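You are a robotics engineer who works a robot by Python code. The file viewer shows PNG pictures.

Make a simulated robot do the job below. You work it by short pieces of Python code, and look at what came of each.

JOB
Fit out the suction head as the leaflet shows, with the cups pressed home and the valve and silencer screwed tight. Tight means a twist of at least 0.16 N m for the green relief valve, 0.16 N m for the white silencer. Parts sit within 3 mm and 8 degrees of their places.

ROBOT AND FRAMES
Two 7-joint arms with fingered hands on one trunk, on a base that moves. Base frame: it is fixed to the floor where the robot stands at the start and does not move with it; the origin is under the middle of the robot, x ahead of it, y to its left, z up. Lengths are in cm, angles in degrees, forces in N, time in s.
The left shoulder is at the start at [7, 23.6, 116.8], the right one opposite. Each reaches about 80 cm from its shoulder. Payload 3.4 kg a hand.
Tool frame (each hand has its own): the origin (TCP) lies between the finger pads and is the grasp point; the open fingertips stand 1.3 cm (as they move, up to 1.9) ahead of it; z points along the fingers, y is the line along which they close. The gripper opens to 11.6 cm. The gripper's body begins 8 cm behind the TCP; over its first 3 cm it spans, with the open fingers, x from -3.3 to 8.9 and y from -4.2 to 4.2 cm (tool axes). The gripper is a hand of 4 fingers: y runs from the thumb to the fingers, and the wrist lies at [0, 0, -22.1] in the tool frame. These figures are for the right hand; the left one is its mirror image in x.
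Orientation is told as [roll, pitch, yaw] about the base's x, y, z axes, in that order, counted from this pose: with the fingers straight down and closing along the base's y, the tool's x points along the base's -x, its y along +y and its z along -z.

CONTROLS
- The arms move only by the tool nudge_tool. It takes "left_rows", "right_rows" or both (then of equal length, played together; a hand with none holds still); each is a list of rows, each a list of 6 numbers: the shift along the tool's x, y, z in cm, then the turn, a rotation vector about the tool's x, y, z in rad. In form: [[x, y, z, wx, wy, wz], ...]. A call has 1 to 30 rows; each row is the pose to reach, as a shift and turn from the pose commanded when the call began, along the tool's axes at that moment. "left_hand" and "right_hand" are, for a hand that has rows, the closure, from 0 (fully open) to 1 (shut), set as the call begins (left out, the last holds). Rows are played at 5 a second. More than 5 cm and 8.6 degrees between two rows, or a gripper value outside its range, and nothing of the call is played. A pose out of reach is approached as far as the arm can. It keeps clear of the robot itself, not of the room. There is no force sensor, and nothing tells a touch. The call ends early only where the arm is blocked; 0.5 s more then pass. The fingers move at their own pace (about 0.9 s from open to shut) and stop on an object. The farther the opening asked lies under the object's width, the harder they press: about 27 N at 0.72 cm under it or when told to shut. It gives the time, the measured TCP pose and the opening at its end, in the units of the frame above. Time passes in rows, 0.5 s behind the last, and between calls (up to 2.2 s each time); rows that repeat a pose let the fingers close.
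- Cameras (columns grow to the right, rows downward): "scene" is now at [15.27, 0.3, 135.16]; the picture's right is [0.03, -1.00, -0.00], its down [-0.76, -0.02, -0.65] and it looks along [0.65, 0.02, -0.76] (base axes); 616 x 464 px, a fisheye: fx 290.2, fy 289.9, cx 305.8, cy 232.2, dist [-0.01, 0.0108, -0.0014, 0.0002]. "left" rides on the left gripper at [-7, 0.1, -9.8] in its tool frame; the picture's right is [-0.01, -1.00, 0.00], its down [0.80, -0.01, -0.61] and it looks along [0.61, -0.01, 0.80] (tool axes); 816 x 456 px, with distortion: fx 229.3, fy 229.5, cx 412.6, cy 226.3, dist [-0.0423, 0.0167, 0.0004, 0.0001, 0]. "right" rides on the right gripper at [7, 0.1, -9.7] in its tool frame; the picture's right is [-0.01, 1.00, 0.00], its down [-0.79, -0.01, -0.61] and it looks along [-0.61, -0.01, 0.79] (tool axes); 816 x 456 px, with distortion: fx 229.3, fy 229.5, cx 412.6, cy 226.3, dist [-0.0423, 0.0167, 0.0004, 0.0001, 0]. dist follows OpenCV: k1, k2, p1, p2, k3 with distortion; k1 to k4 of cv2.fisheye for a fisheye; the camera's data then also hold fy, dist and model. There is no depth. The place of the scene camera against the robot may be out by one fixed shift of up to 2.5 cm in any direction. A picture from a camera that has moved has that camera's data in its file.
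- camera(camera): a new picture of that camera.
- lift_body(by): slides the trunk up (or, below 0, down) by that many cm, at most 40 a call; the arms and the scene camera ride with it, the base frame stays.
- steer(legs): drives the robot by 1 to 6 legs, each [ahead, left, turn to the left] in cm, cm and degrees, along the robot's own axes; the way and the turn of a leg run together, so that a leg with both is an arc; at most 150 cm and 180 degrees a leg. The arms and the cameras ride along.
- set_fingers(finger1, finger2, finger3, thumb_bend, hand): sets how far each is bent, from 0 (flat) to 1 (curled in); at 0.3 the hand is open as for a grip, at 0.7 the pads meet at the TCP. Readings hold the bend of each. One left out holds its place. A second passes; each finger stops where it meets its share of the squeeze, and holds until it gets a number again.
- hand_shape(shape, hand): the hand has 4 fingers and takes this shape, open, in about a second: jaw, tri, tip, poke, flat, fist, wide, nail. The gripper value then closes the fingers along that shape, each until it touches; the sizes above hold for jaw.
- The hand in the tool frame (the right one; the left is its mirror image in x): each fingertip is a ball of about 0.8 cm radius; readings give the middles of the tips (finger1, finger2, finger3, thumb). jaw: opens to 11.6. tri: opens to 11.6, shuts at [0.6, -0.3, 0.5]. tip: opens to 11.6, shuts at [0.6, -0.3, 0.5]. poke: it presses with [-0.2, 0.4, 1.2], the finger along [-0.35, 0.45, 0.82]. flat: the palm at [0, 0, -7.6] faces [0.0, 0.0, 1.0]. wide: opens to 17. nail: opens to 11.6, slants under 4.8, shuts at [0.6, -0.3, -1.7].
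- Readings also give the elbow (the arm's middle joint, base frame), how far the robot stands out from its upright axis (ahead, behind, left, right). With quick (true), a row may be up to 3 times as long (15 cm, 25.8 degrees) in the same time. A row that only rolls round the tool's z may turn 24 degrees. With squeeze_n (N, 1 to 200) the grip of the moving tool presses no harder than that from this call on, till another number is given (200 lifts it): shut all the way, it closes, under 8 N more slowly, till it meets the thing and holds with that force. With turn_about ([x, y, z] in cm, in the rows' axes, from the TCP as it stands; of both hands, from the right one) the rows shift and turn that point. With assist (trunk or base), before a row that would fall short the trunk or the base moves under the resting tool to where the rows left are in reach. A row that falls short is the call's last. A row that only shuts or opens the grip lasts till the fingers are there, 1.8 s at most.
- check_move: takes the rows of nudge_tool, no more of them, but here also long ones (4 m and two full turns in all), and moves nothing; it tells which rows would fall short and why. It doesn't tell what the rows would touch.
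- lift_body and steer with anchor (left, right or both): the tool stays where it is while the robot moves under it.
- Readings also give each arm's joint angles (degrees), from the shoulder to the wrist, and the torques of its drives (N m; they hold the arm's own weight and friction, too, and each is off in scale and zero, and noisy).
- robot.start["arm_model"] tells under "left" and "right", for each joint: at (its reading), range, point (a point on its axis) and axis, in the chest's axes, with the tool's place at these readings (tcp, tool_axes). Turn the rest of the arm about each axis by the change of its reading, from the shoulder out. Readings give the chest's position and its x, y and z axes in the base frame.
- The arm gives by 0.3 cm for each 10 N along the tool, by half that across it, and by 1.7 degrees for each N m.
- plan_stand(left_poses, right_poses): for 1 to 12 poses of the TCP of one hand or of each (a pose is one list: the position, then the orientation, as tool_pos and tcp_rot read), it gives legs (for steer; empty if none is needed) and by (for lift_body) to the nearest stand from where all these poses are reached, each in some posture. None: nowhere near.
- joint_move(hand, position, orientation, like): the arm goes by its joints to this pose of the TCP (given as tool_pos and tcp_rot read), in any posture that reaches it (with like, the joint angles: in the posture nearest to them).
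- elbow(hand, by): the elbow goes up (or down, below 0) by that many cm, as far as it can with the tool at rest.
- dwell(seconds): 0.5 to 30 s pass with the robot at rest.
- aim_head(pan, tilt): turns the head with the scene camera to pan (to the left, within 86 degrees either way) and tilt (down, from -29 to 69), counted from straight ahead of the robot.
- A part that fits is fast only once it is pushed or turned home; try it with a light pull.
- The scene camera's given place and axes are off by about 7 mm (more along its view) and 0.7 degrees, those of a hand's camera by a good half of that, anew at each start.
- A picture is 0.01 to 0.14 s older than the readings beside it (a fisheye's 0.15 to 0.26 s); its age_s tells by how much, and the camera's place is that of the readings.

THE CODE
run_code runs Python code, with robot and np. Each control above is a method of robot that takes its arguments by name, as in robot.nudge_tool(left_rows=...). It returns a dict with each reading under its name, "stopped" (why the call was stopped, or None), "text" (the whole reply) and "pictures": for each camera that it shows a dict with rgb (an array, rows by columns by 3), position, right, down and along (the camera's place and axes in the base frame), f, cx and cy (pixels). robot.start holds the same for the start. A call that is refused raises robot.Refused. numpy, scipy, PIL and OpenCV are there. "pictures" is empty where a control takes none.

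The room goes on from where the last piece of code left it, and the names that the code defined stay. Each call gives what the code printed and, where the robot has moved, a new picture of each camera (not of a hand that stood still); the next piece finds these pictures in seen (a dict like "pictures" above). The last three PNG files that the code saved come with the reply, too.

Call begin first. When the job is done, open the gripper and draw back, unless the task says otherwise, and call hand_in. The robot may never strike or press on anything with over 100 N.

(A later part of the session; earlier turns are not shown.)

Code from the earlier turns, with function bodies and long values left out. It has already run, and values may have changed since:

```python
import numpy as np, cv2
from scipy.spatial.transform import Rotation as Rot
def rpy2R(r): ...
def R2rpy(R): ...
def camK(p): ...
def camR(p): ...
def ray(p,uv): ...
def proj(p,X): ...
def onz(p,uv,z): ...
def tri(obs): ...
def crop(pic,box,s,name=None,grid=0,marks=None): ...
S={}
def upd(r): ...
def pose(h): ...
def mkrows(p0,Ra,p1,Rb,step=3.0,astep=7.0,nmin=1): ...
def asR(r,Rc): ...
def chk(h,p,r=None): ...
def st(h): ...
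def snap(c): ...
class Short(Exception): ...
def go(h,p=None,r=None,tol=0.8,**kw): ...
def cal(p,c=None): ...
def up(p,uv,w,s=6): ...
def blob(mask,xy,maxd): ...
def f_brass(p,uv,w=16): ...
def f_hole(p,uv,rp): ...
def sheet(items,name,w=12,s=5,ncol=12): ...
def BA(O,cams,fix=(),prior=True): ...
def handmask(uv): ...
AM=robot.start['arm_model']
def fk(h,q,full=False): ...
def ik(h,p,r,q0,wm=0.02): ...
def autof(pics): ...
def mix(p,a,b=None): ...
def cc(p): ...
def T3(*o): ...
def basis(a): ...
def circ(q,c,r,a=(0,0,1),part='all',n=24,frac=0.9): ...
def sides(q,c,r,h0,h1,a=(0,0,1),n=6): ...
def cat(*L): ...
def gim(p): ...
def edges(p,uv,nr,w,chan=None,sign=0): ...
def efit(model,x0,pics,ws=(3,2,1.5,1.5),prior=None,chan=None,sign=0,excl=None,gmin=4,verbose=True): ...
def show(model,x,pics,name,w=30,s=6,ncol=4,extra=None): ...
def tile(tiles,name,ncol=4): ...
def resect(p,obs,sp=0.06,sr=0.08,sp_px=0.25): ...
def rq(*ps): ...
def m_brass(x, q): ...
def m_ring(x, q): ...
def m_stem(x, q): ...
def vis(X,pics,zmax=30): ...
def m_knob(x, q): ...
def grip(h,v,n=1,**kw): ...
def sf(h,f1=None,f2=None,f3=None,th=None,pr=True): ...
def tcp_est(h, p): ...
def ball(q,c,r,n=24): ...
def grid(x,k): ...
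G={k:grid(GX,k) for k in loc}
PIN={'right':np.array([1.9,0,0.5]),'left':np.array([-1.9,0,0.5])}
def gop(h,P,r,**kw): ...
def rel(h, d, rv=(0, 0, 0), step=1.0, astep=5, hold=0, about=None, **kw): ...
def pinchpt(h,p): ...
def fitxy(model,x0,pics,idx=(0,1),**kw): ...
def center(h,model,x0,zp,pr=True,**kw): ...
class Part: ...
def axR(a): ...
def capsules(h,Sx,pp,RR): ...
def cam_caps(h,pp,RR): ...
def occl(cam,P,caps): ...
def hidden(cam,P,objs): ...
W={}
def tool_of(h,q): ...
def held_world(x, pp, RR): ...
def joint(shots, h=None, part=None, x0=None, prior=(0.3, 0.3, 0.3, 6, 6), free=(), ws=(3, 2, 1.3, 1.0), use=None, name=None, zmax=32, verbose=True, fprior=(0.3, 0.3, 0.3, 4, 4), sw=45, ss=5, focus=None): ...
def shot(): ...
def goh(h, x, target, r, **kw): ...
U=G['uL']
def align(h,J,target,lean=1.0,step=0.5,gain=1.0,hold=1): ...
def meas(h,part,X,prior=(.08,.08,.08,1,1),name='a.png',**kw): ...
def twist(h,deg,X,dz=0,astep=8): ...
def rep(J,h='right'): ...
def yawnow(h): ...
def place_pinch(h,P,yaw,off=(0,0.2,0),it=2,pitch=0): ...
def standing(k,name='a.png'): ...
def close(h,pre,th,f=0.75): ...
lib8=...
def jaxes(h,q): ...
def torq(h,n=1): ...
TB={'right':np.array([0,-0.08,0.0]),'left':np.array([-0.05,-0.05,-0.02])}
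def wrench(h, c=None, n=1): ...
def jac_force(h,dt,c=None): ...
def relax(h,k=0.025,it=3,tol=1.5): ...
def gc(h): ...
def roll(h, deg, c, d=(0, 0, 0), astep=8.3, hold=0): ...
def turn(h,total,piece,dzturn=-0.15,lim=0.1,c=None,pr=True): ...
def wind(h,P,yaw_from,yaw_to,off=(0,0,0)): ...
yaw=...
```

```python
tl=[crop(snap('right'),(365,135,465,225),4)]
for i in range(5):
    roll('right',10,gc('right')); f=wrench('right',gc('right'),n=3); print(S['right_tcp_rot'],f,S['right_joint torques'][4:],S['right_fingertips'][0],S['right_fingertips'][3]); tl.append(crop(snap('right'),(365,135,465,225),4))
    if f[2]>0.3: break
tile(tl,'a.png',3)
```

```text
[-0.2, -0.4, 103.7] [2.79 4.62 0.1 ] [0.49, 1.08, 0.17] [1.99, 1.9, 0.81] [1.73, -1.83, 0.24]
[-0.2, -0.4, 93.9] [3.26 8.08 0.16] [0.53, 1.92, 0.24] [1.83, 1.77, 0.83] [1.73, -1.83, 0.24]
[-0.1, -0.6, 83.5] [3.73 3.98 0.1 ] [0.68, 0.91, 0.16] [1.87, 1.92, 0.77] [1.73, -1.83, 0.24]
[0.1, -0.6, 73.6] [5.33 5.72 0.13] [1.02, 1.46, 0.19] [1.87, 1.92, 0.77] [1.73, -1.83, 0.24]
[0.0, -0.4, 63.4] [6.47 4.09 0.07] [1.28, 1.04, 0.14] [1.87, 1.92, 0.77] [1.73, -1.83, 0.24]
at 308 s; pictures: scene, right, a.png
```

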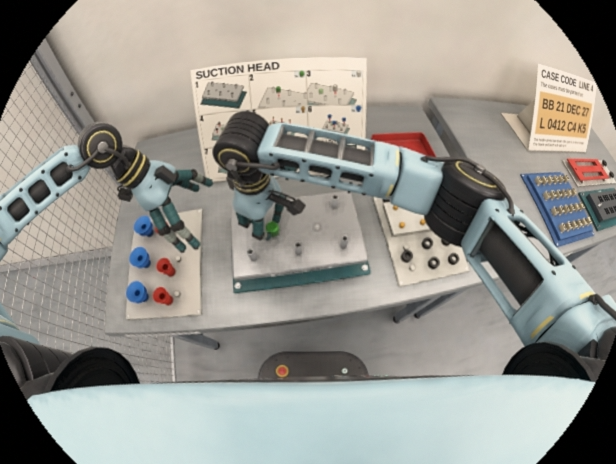

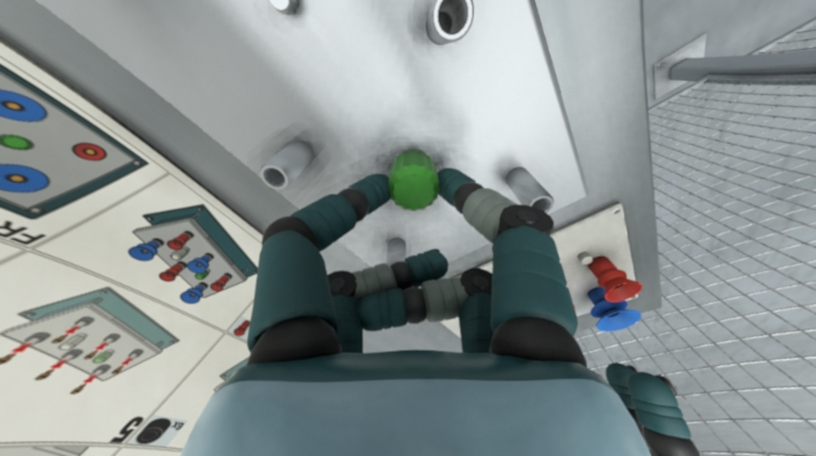

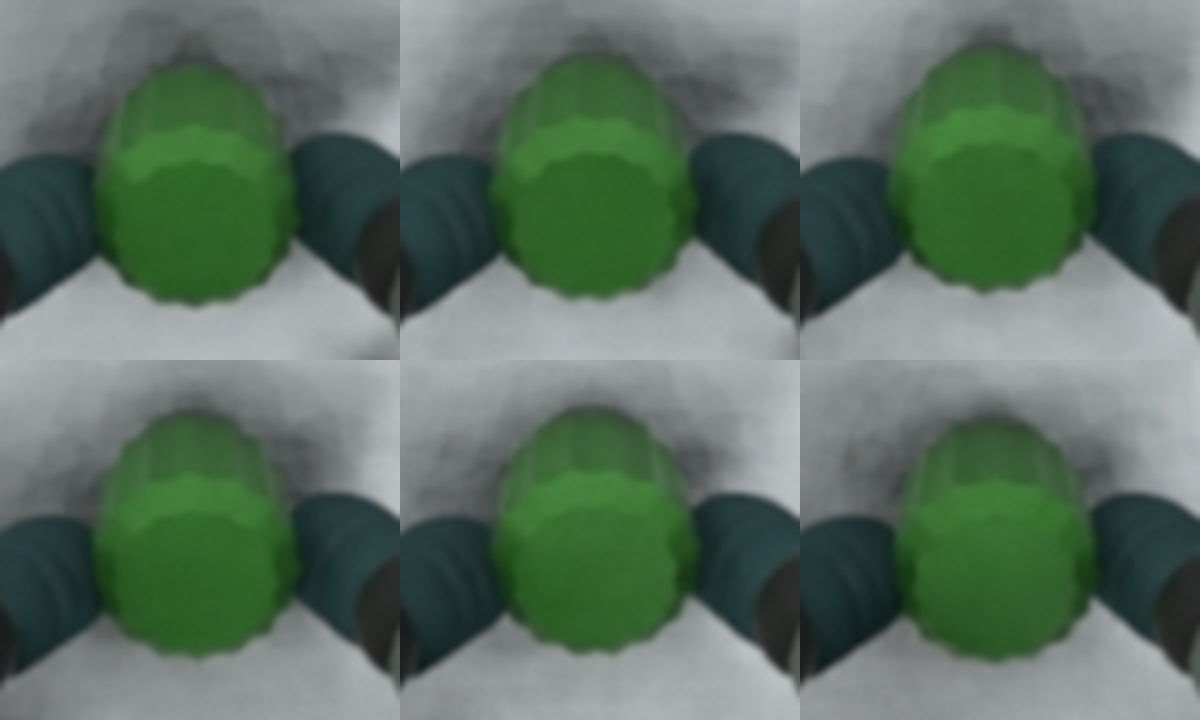

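```python
sf('right',0.57,None,None,0.57,pr=False)
wind('right',[*U,91.55],63,240); J=standing('valve')
def ftool(h,n=2):
    f=wrench(h,n=n); return pose(h)[1].T@np.r_[f[:2],0],f[2]
print('free',ftool('right'))
for b in (0.62,0.65,0.68,0.72):
    sf('right',b,None,None,None,pr=False); print('f1',b,ftool('right'),S['right_fingertips'][0],S['right_bend'])
sf('right',0.57,None,None,None,pr=False)
for b in (0.62,0.65,0.68,0.72):
    sf('right',None,None,None,b,pr=False); print('th',b,ftool('right'),S['right_fingertips'][3],S['right_bend'])
sf('right',0.57,None,None,0.57,pr=False)
```

```text
valve [62.28  0.07 89.22] lean [-0.81 -1.17] sd [0.02 0.02 0.02 0.39 0.37]
free (array([-0.2 , -0.06, -0.  ]), np.float64(-0.031188064984990303))
f1 0.62 (array([-0.06,  0.04, -0.  ]), np.float64(-0.019305129752474455)) [1.92, 1.97, 0.52] [0.62, 1.0, 0.84, 0.56]
f1 0.65 (array([0.15, 5.46, 0.01]), np.float64(0.004053809659098588)) [1.83, 1.55, 0.37] [0.65, 1.0, 0.84, 0.56]
f1 0.68 (array([0.15, 6.9 , 0.04]), np.float64(0.006465923537567366)) [1.94, 1.5, 0.68] [0.64, 1.0, 0.84, 0.56]
f1 0.72 (array([0.22, 8.73, 0.06]), np.float64(-0.0036160981250016435)) [1.85, 1.42, 0.65] [0.65, 1.0, 0.84, 0.56]
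th 0.62 (array([-0.29, -1.98, -0.  ]), np.float64(-0.02271454330994528)) [1.79, -1.86, 0.44] [0.56, 1.0, 0.84, 0.63]
th 0.65 (array([-0.31, -6.69,  0.02]), np.float64(-0.03240205395535828)) [1.82, -1.59, 0.46] [0.56, 1.0, 0.84, 0.65]
th 0.68 (array([ -0.94, -16.07,   0.14]), np.float64(-0.021231116681188666)) [1.87, -1.13, 0.72] [0.56, 1.0, 0.84, 0.7]
th 0.72 (array([ -3.64, -23.2 ,   0.22]), np.float64(0.03811041182347348)) [2.13, -0.68, 0.32] [0.55, 1.0, 0.84, 0.69]
at 331 s; pictures: scene, right, a.png
```

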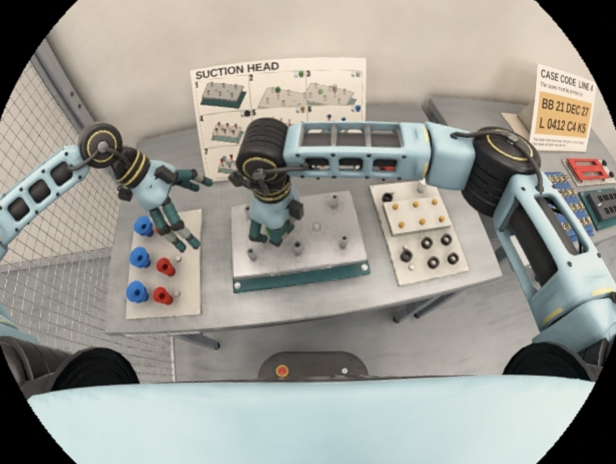

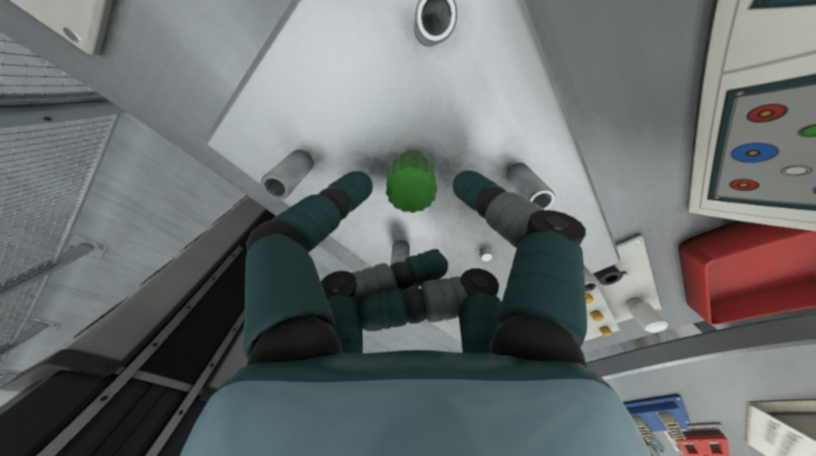

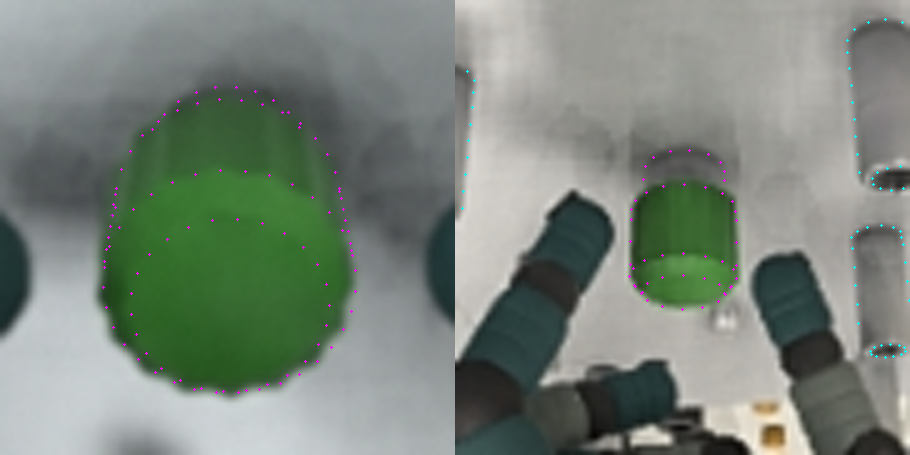

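```python
rel('right',[0,0,7],step=1.5)
sf('right',0.45,None,0.3,0.45); sf('right',None,None,0.3,None); sf('right',None,0.5,None,None); sf('right',None,0.4,None,None)
upd(robot.hand_shape(shape='tip',hand='right')); grip('right',0.68,n=3); grip('right',0.68,n=3)
```

```text
{'finger1': 0.45, 'finger3': 0.3, 'thumb_bend': 0.45} w 7.36 [0.45, 1.0, 0.51, 0.45] [[1.81, 4.41, 0.53], [-1.88, -2.17, -4.26], [-1.89, -3.55, 0.41], [1.84, -4.38, 0.54]]
{'finger3': 0.3} w 7.36 [0.45, 1.0, 0.35, 0.45] [[1.81, 4.41, 0.53], [-1.88, -2.17, -4.26], [-1.9, -5.91, 0.61], [1.84, -4.38, 0.54]]
{'finger2': 0.5} w 7.36 [0.45, 0.71, 0.3, 0.45] [[1.81, 4.41, 0.53], [-1.94, 1.07, -0.74], [-1.89, -6.63, 0.56], [1.84, -4.38, 0.54]]
{'finger2': 0.4} w 7.36 [0.45, 0.43, 0.3, 0.45] [[1.81, 4.41, 0.53], [-1.9, 4.61, 0.36], [-1.89, -6.63, 0.56], [1.84, -4.38, 0.54]]
0.68 w 3.63 [0.58, 0.58, 0.58, 0.57] [[1.91, 2.59, 0.39], [-1.87, 2.45, 0.46], [-1.91, -2.48, 0.44], [1.9, -2.62, 0.43]]
0.68 w 3.64 [0.58, 0.57, 0.58, 0.57] [[1.91, 2.59, 0.39], [-1.88, 2.61, 0.55], [-1.92, -2.6, 0.54], [1.94, -2.62, 0.51]]
at 342 s; pictures: scene, right
```

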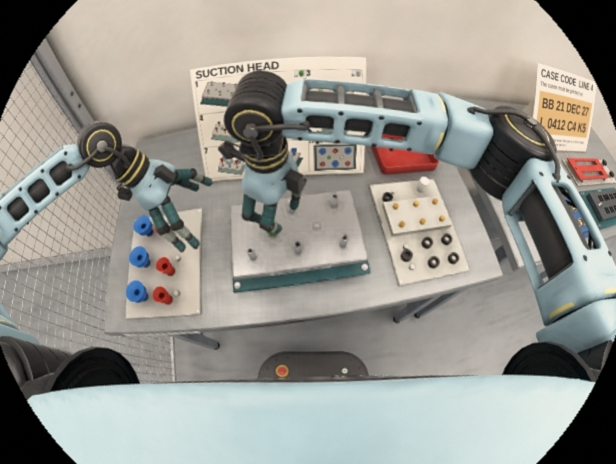

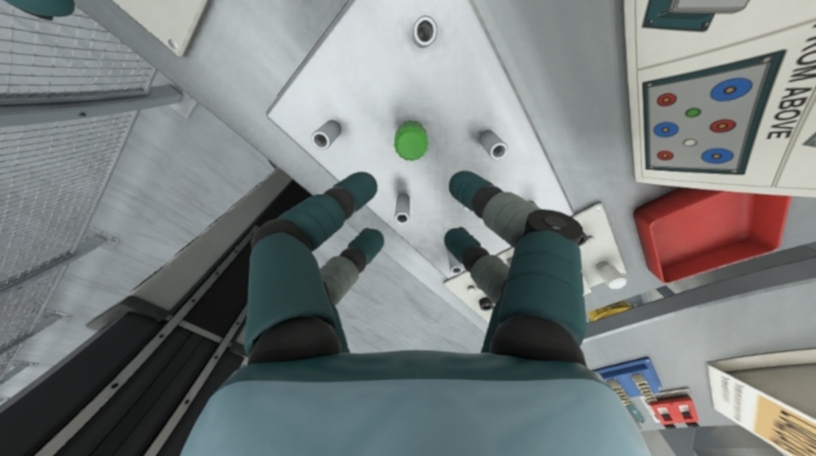

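```python
place_pinch('right',[*U,94.5],232,off=(0,0,0)); rel('right',[0,0,-3],step=0.7); place_pinch('right',[*U,91.5],232,off=(0,0,0))
print('free',ftool('right'))
grip('right',1.0,n=5,squeeze_n=200); print(ftool('right')); print(relax('right'),S['right_fingertips'])
tl=[crop(snap('right'),(365,135,465,225),4)]
for i in range(5):
    roll('right',6,gc('right')); f=wrench('right',gc('right'),n=3); print(S['right_tcp_rot'],f,S['right_joint torques'][4:],S['right_fingertips'][0],S['right_fingertips'][3]); tl.append(crop(snap('right'),(365,135,465,225),4))
    if f[2]>0.3: break
tile(tl,'a.png',3)
```

```text
free (array([-0.3 , -0.05, -0.  ]), np.float64(-0.03599105003537392))
1.0 w 1.52 [0.64, 0.71, 0.72, 0.62] [[1.94, 1.74, 0.38], [-1.93, 0.62, 0.45], [-1.92, -0.42, 0.36], [1.91, -1.83, 0.44]]
(array([ 1.21, -1.38,  0.01]), np.float64(-0.01136802579780651))
[-0.34  0.78  0.01] [[1.89, 1.59, 0.39], [-1.93, 0.62, 0.45], [-1.91, -0.29, 0.44], [1.91, -1.83, 0.44]]
[0.0, 0.0, -134.0] [-0.15 -2.29  0.21] [0.04, -0.66, 0.17] [1.86, 1.66, 0.43] [1.78, -1.76, 0.34]
[-0.2, 0.0, -139.7] [-0.42 -0.99  0.25] [-0.02, -0.27, 0.23] [1.86, 1.66, 0.43] [1.78, -1.76, 0.34]
[0.0, -0.1, -145.7] [ 1.   -1.71  0.29] [0.26, -0.44, 0.24] [1.86, 1.66, 0.43] [1.78, -1.76, 0.34]
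[-0.1, -0.1, -151.7] [ 1.04 -3.34  0.3 ] [0.33, -0.84, 0.22] [1.86, 1.66, 0.43] [1.78, -1.76, 0.34]
[-0.1, 0.0, -157.6] [ 3.1  -1.85  0.4 ] [0.8, -0.41, 0.32] [1.86, 1.66, 0.43] [1.73, -1.75, 0.31]
at 359 s; pictures: scene, right, a.png
```

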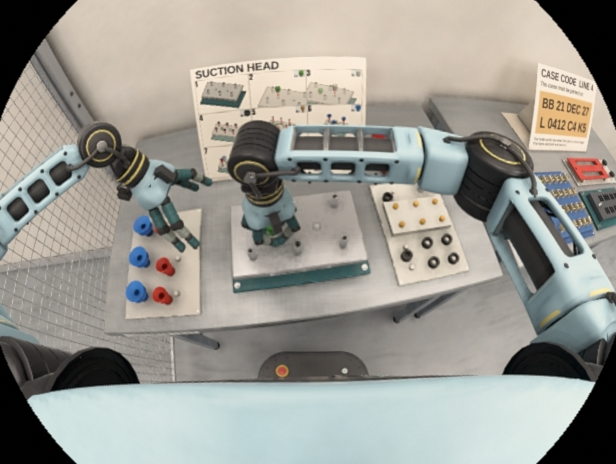

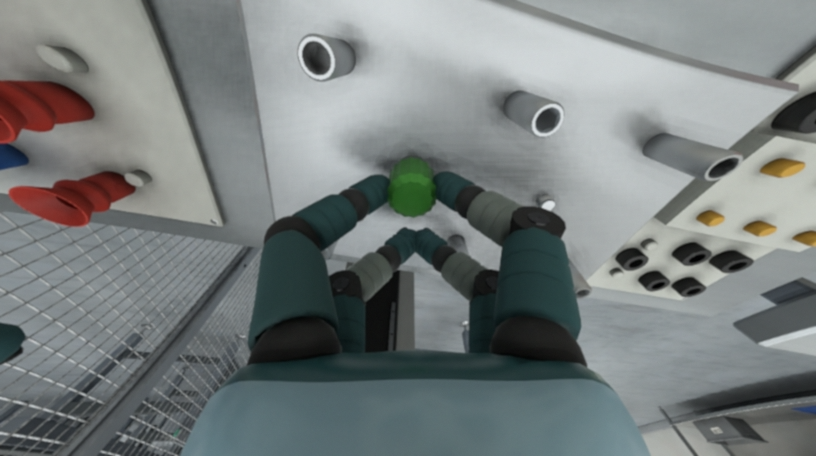

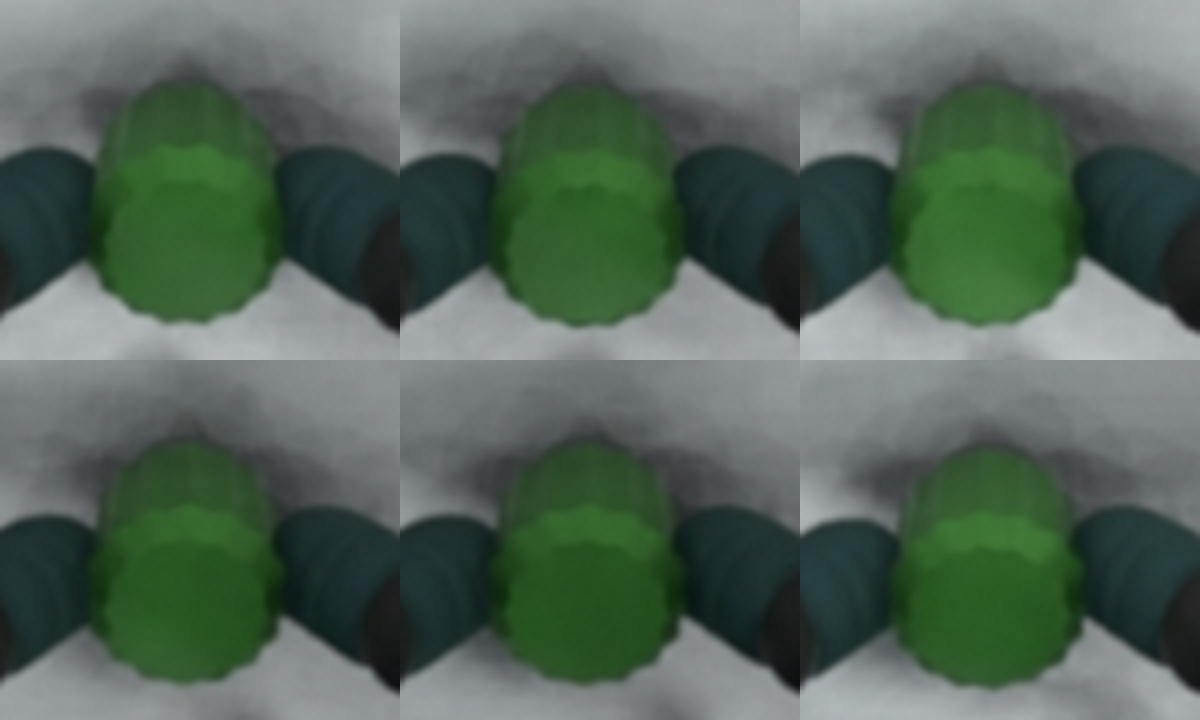

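```python
roll('right',-1.0,gc('right')); print(wrench('right'))
grip('right',0.73,n=3); print(wrench('right'))
rel('right',[0,0,5],step=1.0)
gop('right',[63,-8,100],[0,0,190])
J=standing('valve')
```

```text
[ 3.42 -1.89  0.31]
0.73 w 3.35 [0.59, 0.6, 0.6, 0.58] [[1.94, 2.3, 0.39], [-1.83, 2.28, 0.48], [-1.89, -2.28, 0.35], [1.89, -2.41, 0.41]]
[-0.16  0.01 -0.04]
right t 363.6 pos [60.88, -8.39, 100.67] rot [-0.2, -0.1, -169.9] w 3.35 q [82.8, 18.8, -83.5, 104.8, -95.6, 95.4, -14.5]
valve [62.3  -0.01 89.15] lean [-0.32  0.18] sd [0.02 0.02 0.02 0.37 0.42]
at 364 s; pictures: scene, right, a.png
```

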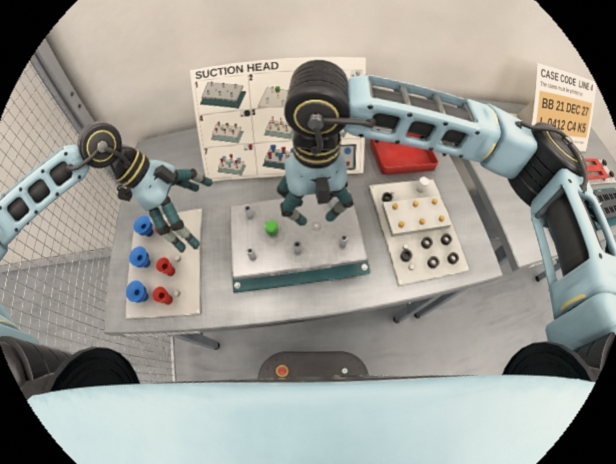

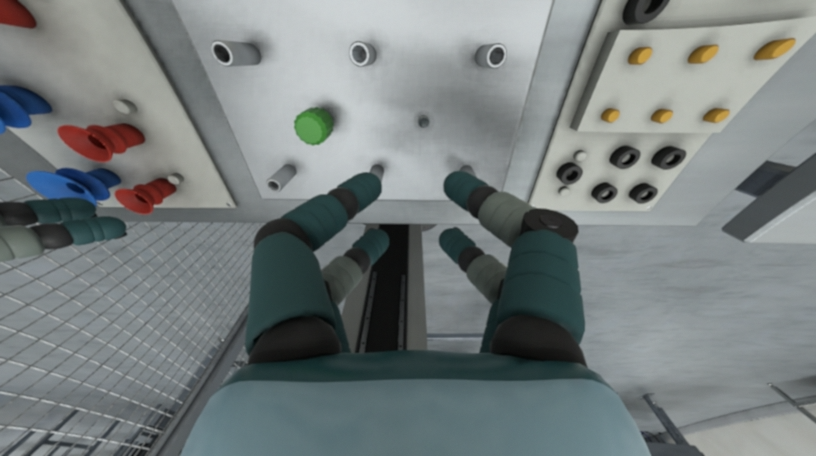

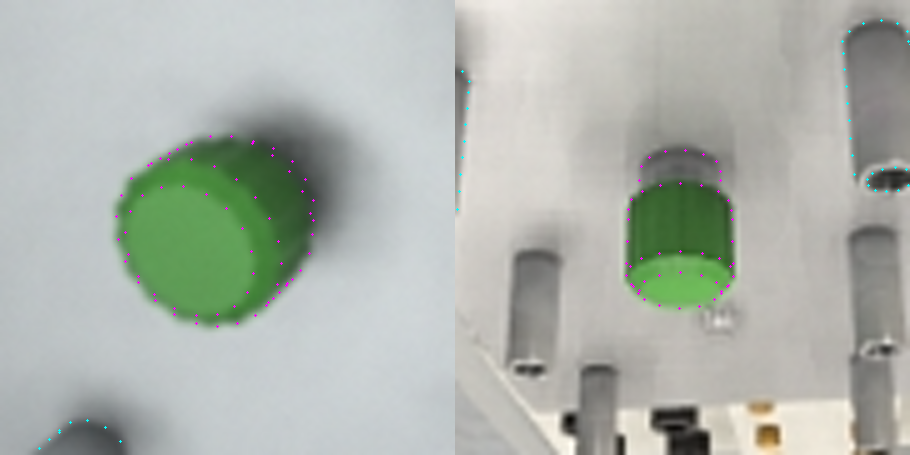

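```python
W['valve']=('valve',[*U,89.13]); W['sil']=('sil',[78.27,-36.54,82.85])
grip('right',0.68,n=2)
gop('right',[76,-34,98],[0,0,98])
go('left',[63.3,6,98],[0,25,90])
gop('right',[78.27,-36.54,90],[0,0,98],hold=1)
def aim(h,k,zp,yaw=None,name='a.png',two=False,fprior=(.3,.3,.03,.3,.3),off=(0,0,0),ws=(3,2,1.3,1.0),use=None):
    sh=shot() if two else {h:snap(h)}
    J=joint([sh],free=[k],name=name,fprior=fprior,verbose=False,ws=ws,use=use); q=J['Q'][list(sh).index(h)]; pp,RR=tool_of(h,q)
    c=J['O'][k][1]; d=np.r_[c[:2],zp]-(pp+RR@(PIN[h]+off)); print(k,c,'err',d,'tool',RR.T@d,'rpy',R2rpy(RR))
    rv=np.degrees(np.cross(RR[:,2],[0,0,-1.]))
    return d,rv,J
d,rv,J=aim('right','sil',88)
```

```text
0.68 w 3.86 [0.58, 0.58, 0.57, 0.56] [[1.93, 2.57, 0.46], [-1.99, 2.61, 0.45], [-1.85, -2.74, 0.41], [1.91, -2.73, 0.36]]
right t 367.7 pos [75.88, -31.75, 98.32] rot [-0.1, -0.2, 98.1] w 3.91 q [79.1, 43.3, -79.0, 83.7, -98.2, 92.4, 31.6]
left t 368.9 pos [63.18, 6.1, 98.0] rot [-0.3, 25.0, 90.0] w 11.58 q [89.0, 64.1, -99.0, 118.4, -79.4, 61.4, 49.5]
right t 370.6 pos [77.92, -35.0, 90.83] rot [0.4, 0.1, 98.0] w 3.91 q [72.7, 40.4, -81.6, 71.7, -101.6, 83.4, 23.2]
sil [ 78.3  -36.52  82.85] err [ 0.2   0.33 -2.28] tool [-0.31 -0.26  2.28] rpy [ 0.34  0.12 97.96]
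at 371 s; pictures: scene, right, left, a.png
```

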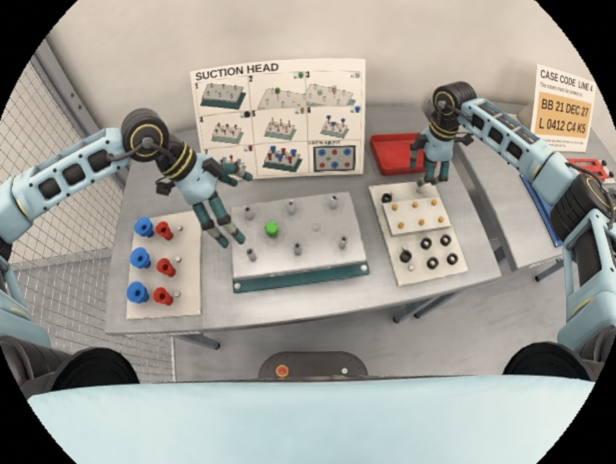

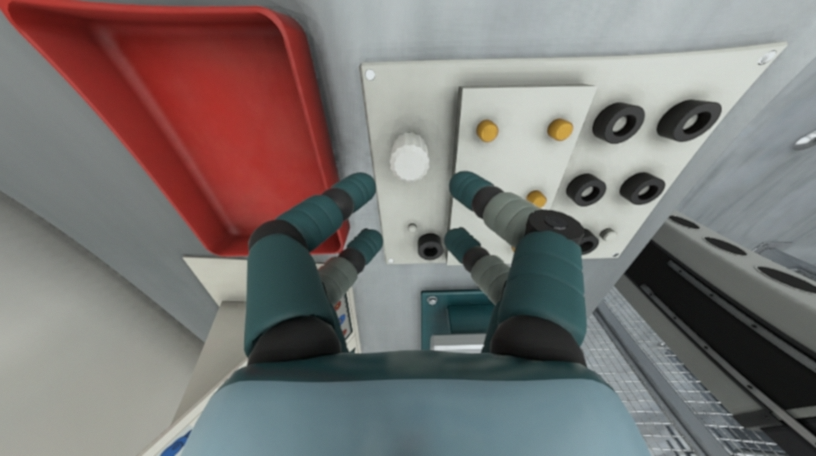

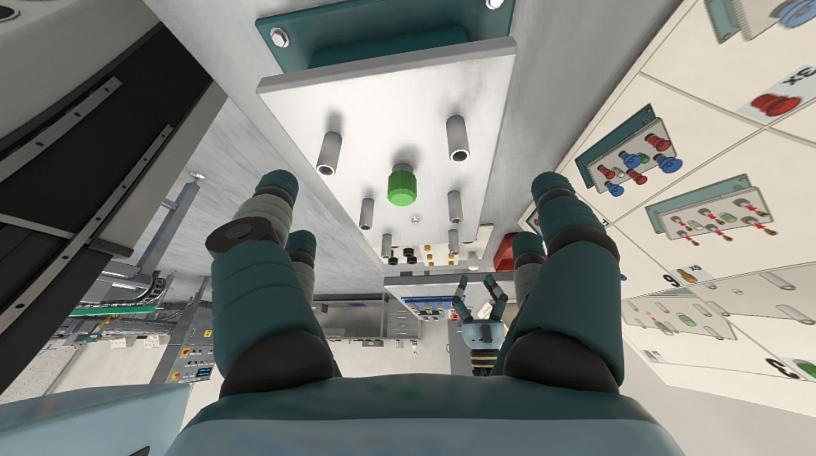

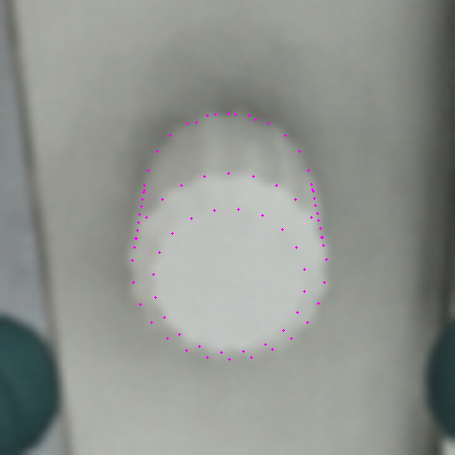

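```python
rel('right',d,rv,hold=1); d,rv,J=aim('right','sil',85.85)
rel('right',d,step=0.6,hold=1); d,rv,J=aim('right','sil',85.85)
if np.linalg.norm(d)>0.08: rel('right',d,hold=1); d,rv,J=aim('right','sil',85.85)
grip('right',1.0,n=4); print(wrench('right'))
a=snap('right'); pp,RR=tcp_est('right',a); X0=np.r_[RR.T@(J['O']['sil'][1]-pp),0,0]; print(X0)
rel('right',[0,0,2.5],step=0.5); print(wrench('right')); rel('right',[0,0,9],step=2); del W['sil']
```

```text
sil [ 78.28 -36.5   82.84] err [ 0.01  0.01 -1.94] tool [-0.01 -0.01  1.94] rpy [-0.09  0.24 98.01]
sil [ 78.29 -36.5   82.84] err [ 0.06 -0.02  0.  ] tool [ 0.03 -0.05 -0.  ] rpy [-0.15  0.24 97.99]
1.0 w 1.62 [0.62, 0.71, 0.71, 0.62] [[1.8, 1.86, 0.41], [-1.85, 0.64, 0.36], [-1.86, -0.53, 0.4], [1.92, -1.99, 0.38]]
[0.29 0.55 0.  ]
[1.95 0.03 3.53 0.   0.  ]
[0.34 0.38 0.01]
at 378 s; pictures: scene, right, a.png
```

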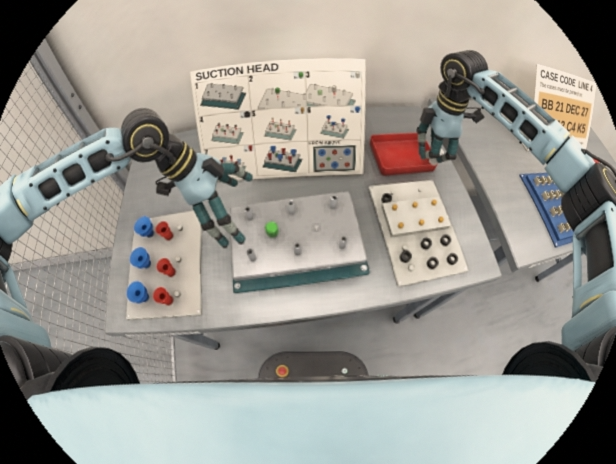

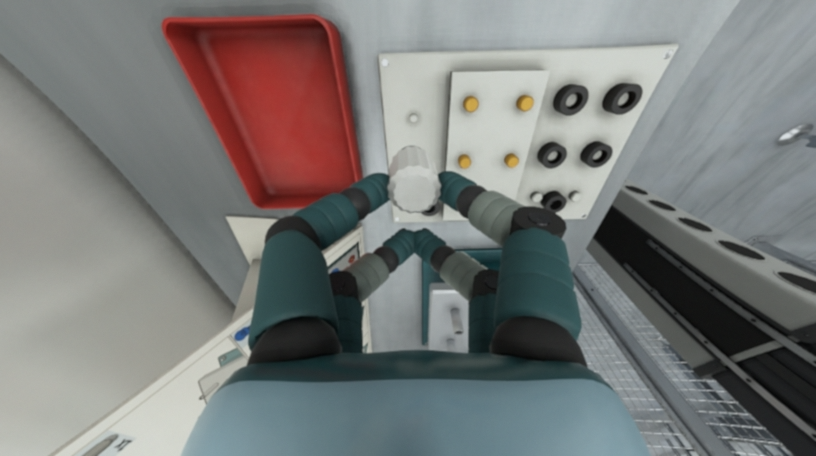

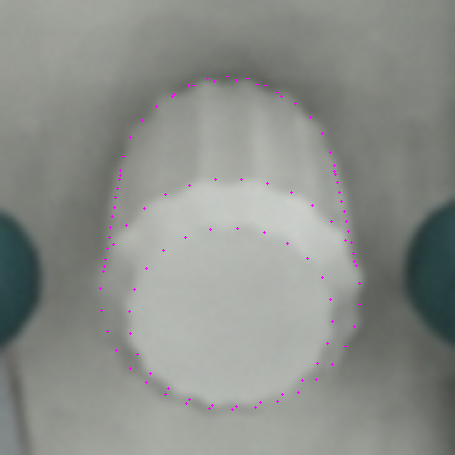

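```python
U2=G['uR']; SH=[]
goh('right',X0,[68,-20,97],[0,0,130])
goh('right',X0,[*U2,95],[0,0,190],hold=1); SH.append(shot())
goh('right',X0,[*U2,92.5],[0,0,245],hold=1); SH.append(shot())
goh('right',X0,[*U2,91],[0,0,315],hold=1); SH.append(shot())
J=joint(SH,'right','sil',X0,prior=(.2,.2,.15,4,4),name='a.png',sw=50); X=J['x']
```

```text
right t 380.4 pos [66.7, -18.76, 100.3] rot [-0.2, -0.4, 130.0] w 1.52 q [78.9, 35.3, -79.2, 104.4, -97.6, 96.0, 27.9]
right t 382.9 pos [61.5, -9.14, 98.85] rot [0.0, -0.1, -170.2] w 1.52 q [79.7, 19.8, -84.3, 104.1, -98.9, 94.3, -16.1]
right t 385.1 pos [62.88, -10.71, 95.79] rot [0.1, -0.2, -115.1] w 1.52 q [79.8, 22.4, -89.1, 102.6, -100.0, 89.3, -74.5]
right t 388.4 pos [65.32, -10.45, 94.76] rot [0.2, 0.0, -44.8] w 1.51 q [81.8, 20.5, -92.5, 96.6, -98.5, 85.3, -148.5]
held [ 2.09 -0.15  3.35  0.68  1.07] sd [0.01 0.01 0.01 0.15 0.14] n [84, 40, 88, 53, 66, 45] world [63.63 -9.03 91.34] lean [0.15 1.07]
at 388 s; pictures: scene, right, a.png
```

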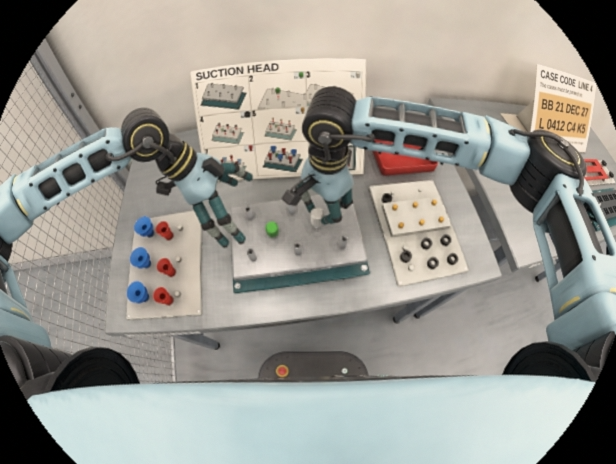

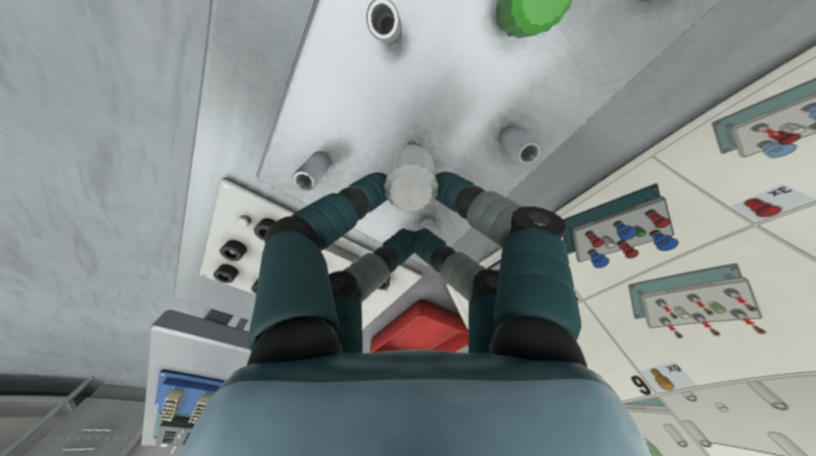

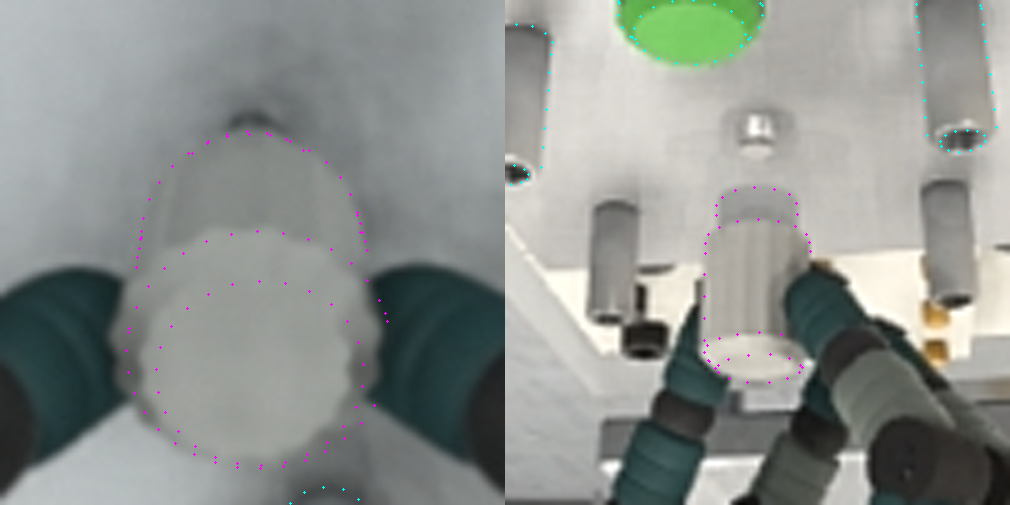

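```python
tl=[]
for sh in SH:
    Jk=joint([sh],'right','sil',X,prior=(.3,.3,.2,5,5),name='-',sw=50,ws=(4,3,2,1.3,1)); tl+=Jk['tiles']; print(sh['right']['S']['right_fingertips'])
tile(tl,'a.png',2)
```

```text
held [ 2.03 -0.19  3.32  1.7   1.69] sd [0.02 0.02 0.02 0.27 0.26] n [83, 40] world [63.46 -8.63 95.4 ] lean [ 2.06 -1.69]
[[1.85, 1.75, 0.36], [-2.02, 0.52, 0.22], [-1.91, -0.43, 0.35], [1.9, -1.67, 0.29]]
held [ 2.09 -0.16  3.35  1.01  1.29] sd [0.01 0.01 0.02 0.22 0.2 ] n [92, 53] world [63.72 -8.93 92.42] lean [1.55 0.58]
[[1.85, 1.75, 0.36], [-2.02, 0.52, 0.22], [-1.91, -0.43, 0.35], [1.9, -1.67, 0.29]]
held [ 2.09 -0.1   3.39  1.1  -1.43] sd [0.01 0.02 0.02 0.25 0.25] n [77, 46] world [63.66 -8.99 91.31] lean [-1.9  -0.41]
[[1.95, 1.6, 0.38], [-2.02, 0.52, 0.22], [-1.91, -0.43, 0.35], [1.87, -1.83, 0.41]]
at 388 s; pictures: a.png
```

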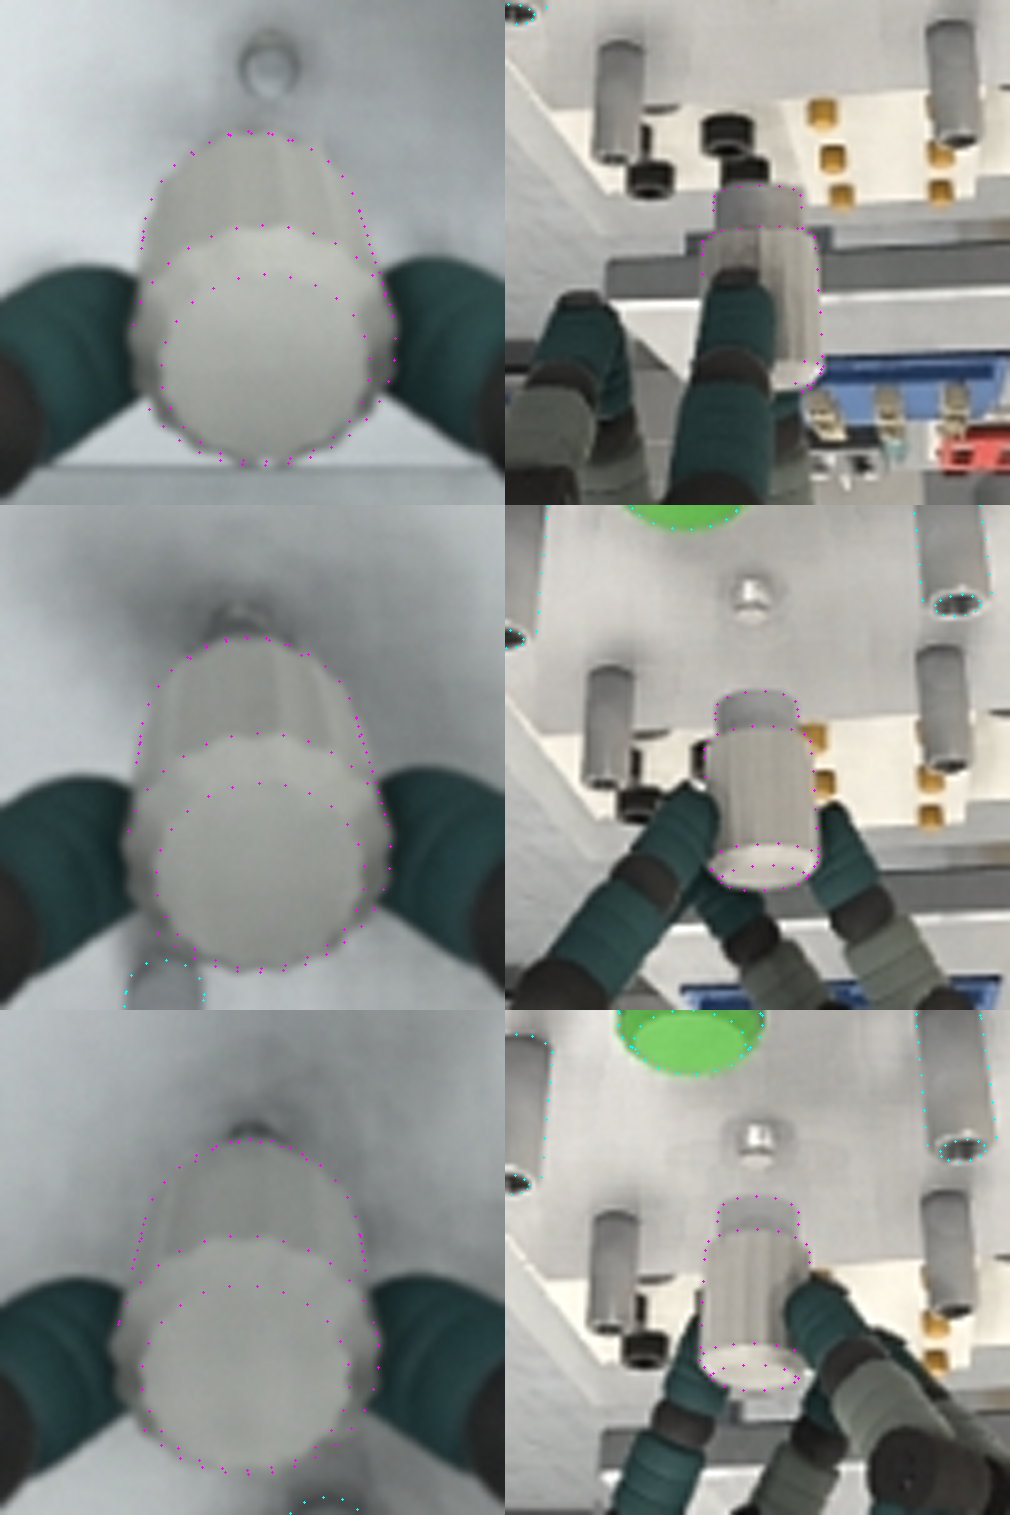

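```python
def meas(h,part,X,prior=(.2,.2,.15,3,3),name='a.png',ws=(3.5,2.5,1.5,1.0),**kw):
    return joint([shot()],h,part,X,prior=prior,name=name,ws=ws,**kw)
J=Jk
for z in (90.3,90.05):
    align('right',J,[*U2,z],hold=0); J=meas('right','sil',J['x'],sw=50); print('err',J['c'][:2]-U2,S['right_joint torques'])
align('right',J,[*U2,89.75],lean=0,hold=0); J=meas('right','sil',J['x'],sw=50); print('err',J['c'][:2]-U2,S['right_joint torques'])
rel('right',[0,0,-0.3]); J=meas('right','sil',J['x'],sw=50); print('err',J['c'][:2]-U2,S['right_joint torques'],wrench('right'))
```

```text
held [ 2.08 -0.1   3.39  1.05 -1.46] sd [0.02 0.01 0.02 0.28 0.24] n [78, 48] world [63.65 -9.01 90.22] lean [-0.1   0.28]
err [ 0.01 -0.08] [11.88, -1.23, 6.12, 0.6, 0.03, -0.01, -0.06]
held [ 2.09 -0.1   3.38  1.03 -1.48] sd [0.02 0.01 0.02 0.25 0.23] n [76, 48] world [63.66 -8.89 90.08] lean [-0.1 -0.2]
err [0.01 0.04] [11.46, -0.3, 6.05, 0.9, 0.0, -0.13, -0.05]
held [ 2.05 -0.08  3.38  1.56 -1.85] sd [0.02 0.02 0.02 0.33 0.26] n [71, 45] world [63.67 -8.94 89.71] lean [-0.76 -0.08]
err [ 0.03 -0.01] [11.33, -0.83, 6.07, 1.57, 0.34, -0.13, 0.01]
held [ 2.08 -0.1   3.38  1.   -1.73] sd [0.02 0.01 0.02 0.28 0.23] n [81, 47] world [63.63 -8.92 89.69] lean [-0.28 -0.51]
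err [-0.01  0.01] [9.11, -1.47, 4.24, 0.93, 0.34, -0.1, -0.05] [ 1.46 -0.49 -0.04]
at 391 s; pictures: scene, right, a.png
```

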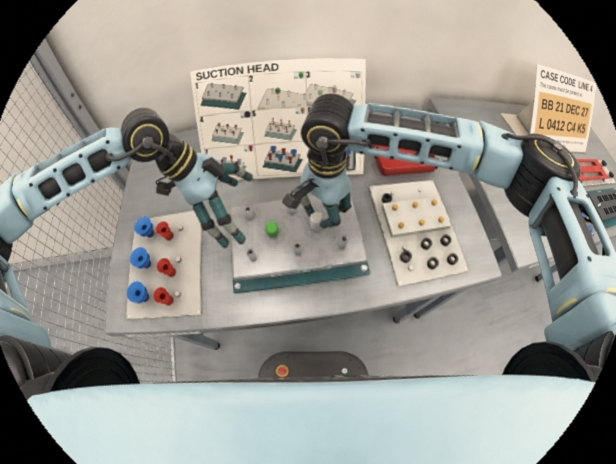

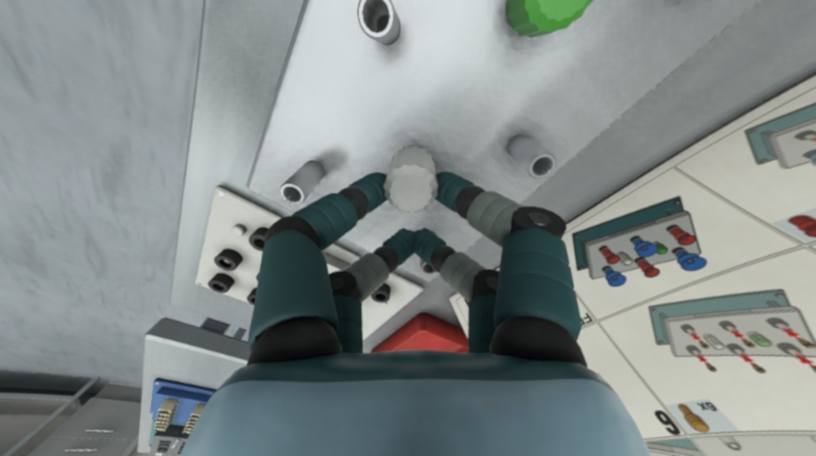

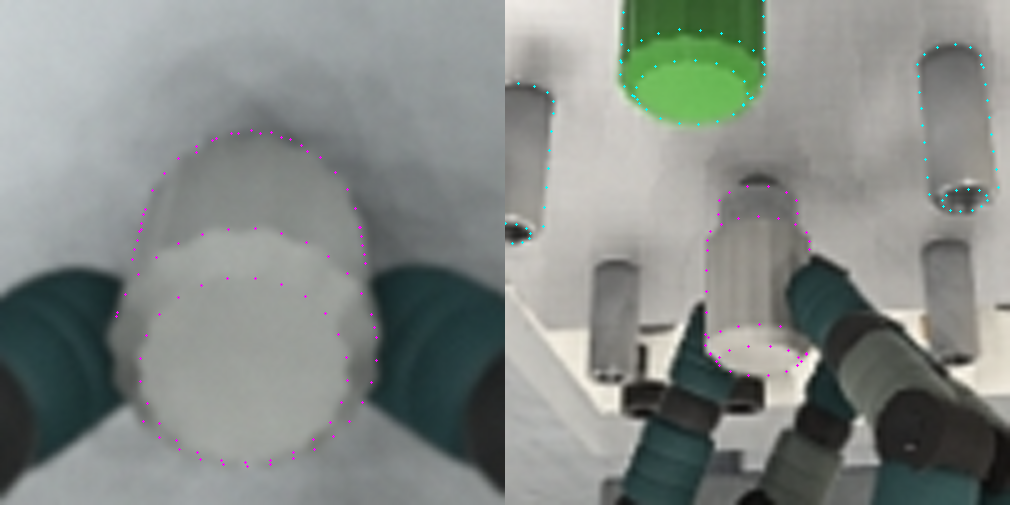

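```python
X=J['x']
for i in range(5):
    twist('right',54,J['x'],dz=-0.02); J=meas('right','sil',J['x'],sw=50,verbose=False); rep(J); print('   ',wrench('right',J['x'][:3]*[1,1,0.15]))
for i in range(3):
    rel('right',[0,0,0.2]); J=meas('right','sil',J['x'],sw=50,verbose=False); rep(J)
```

```text
[63.64 -8.95 89.72] [ 2.08 -0.11  3.3   1.94 -1.44] [-0.32  0.45] [63.5, -11.09, 92.85] [-1.1, 1.5, -98.6] [8.49, -0.37, 3.81, 1.55, 0.33, 0.22, -0.03] [1.93, 1.58, 0.32] [1.72, -1.76, 0.45]
    [1.72 0.98 0.  ]
[63.62 -8.89 89.73] [ 2.13 -0.13  3.25  1.85 -1.49] [0.25 0.43] [61.83, -9.89, 92.88] [-1.0, 1.4, -152.5] [8.74, 0.55, 4.01, 0.47, 0.0, 0.4, 0.02] [1.93, 1.58, 0.32] [1.72, -1.76, 0.45]
    [ 0.31  2.1  -0.02]
[63.61 -8.92 89.72] [ 2.16 -0.14  3.24  1.85 -1.32] [0.52 0.07] [61.52, -8.08, 92.85] [-0.9, 1.4, 153.4] [7.8, -1.71, 3.81, 1.61, 0.69, 0.17, 0.05] [1.93, 1.58, 0.32] [1.72, -1.76, 0.45]
    [3.18 0.71 0.01]
[63.65 -8.88 89.62] [ 2.14 -0.16  3.24  2.18 -1.12] [ 0.14 -0.59] [63.27, -6.76, 92.83] [-1.1, 1.5, 99.4] [7.81, -1.76, 3.64, 1.94, 0.62, -0.03, 0.09] [1.93, 1.58, 0.32] [1.72, -1.76, 0.45]
    [ 2.79 -0.33  0.03]
[63.62 -8.94 89.66] [ 2.19 -0.15  3.23  1.88 -1.4 ] [ 0.33 -0.04] [65.09, -7.16, 92.92] [-0.9, 2.0, 45.4] [9.04, -3.46, 3.81, 2.53, 0.56, -0.66, 0.06] [1.93, 1.58, 0.32] [1.72, -1.76, 0.45]
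    [ 1.67 -3.23 -0.01]
[63.66 -8.93 89.65] [ 2.15 -0.17  3.27  2.32 -1.02] [-0.28 -0.11] [65.1, -7.17, 92.95] [-1.0, 2.0, 45.3] [9.69, -2.74, 4.37, 2.6, 0.66, 0.1, 0.03] [1.93, 1.58, 0.32] [1.93, -1.72, 0.33]
[63.63 -8.92 89.63] [ 2.21 -0.13  3.32  2.04 -1.4 ] [ 0.04 -0.25] [65.2, -7.13, 92.86] [-1.0, 1.9, 45.3] [11.16, -3.17, 5.93, 3.91, 0.66, -0.14, 0.08] [1.93, 1.58, 0.32] [1.93, -1.72, 0.33]
[63.66 -8.92 89.65] [ 2.2  -0.15  3.34  2.09 -1.18] [-0.18 -0.24] [65.2, -7.13, 92.9] [-0.9, 1.8, 45.3] [13.0, -3.71, 7.38, 4.52, 0.63, -0.11, 0.07] [1.93, 1.58, 0.32] [1.93, -1.72, 0.33]
at 404 s; pictures: scene, right, a.png
```

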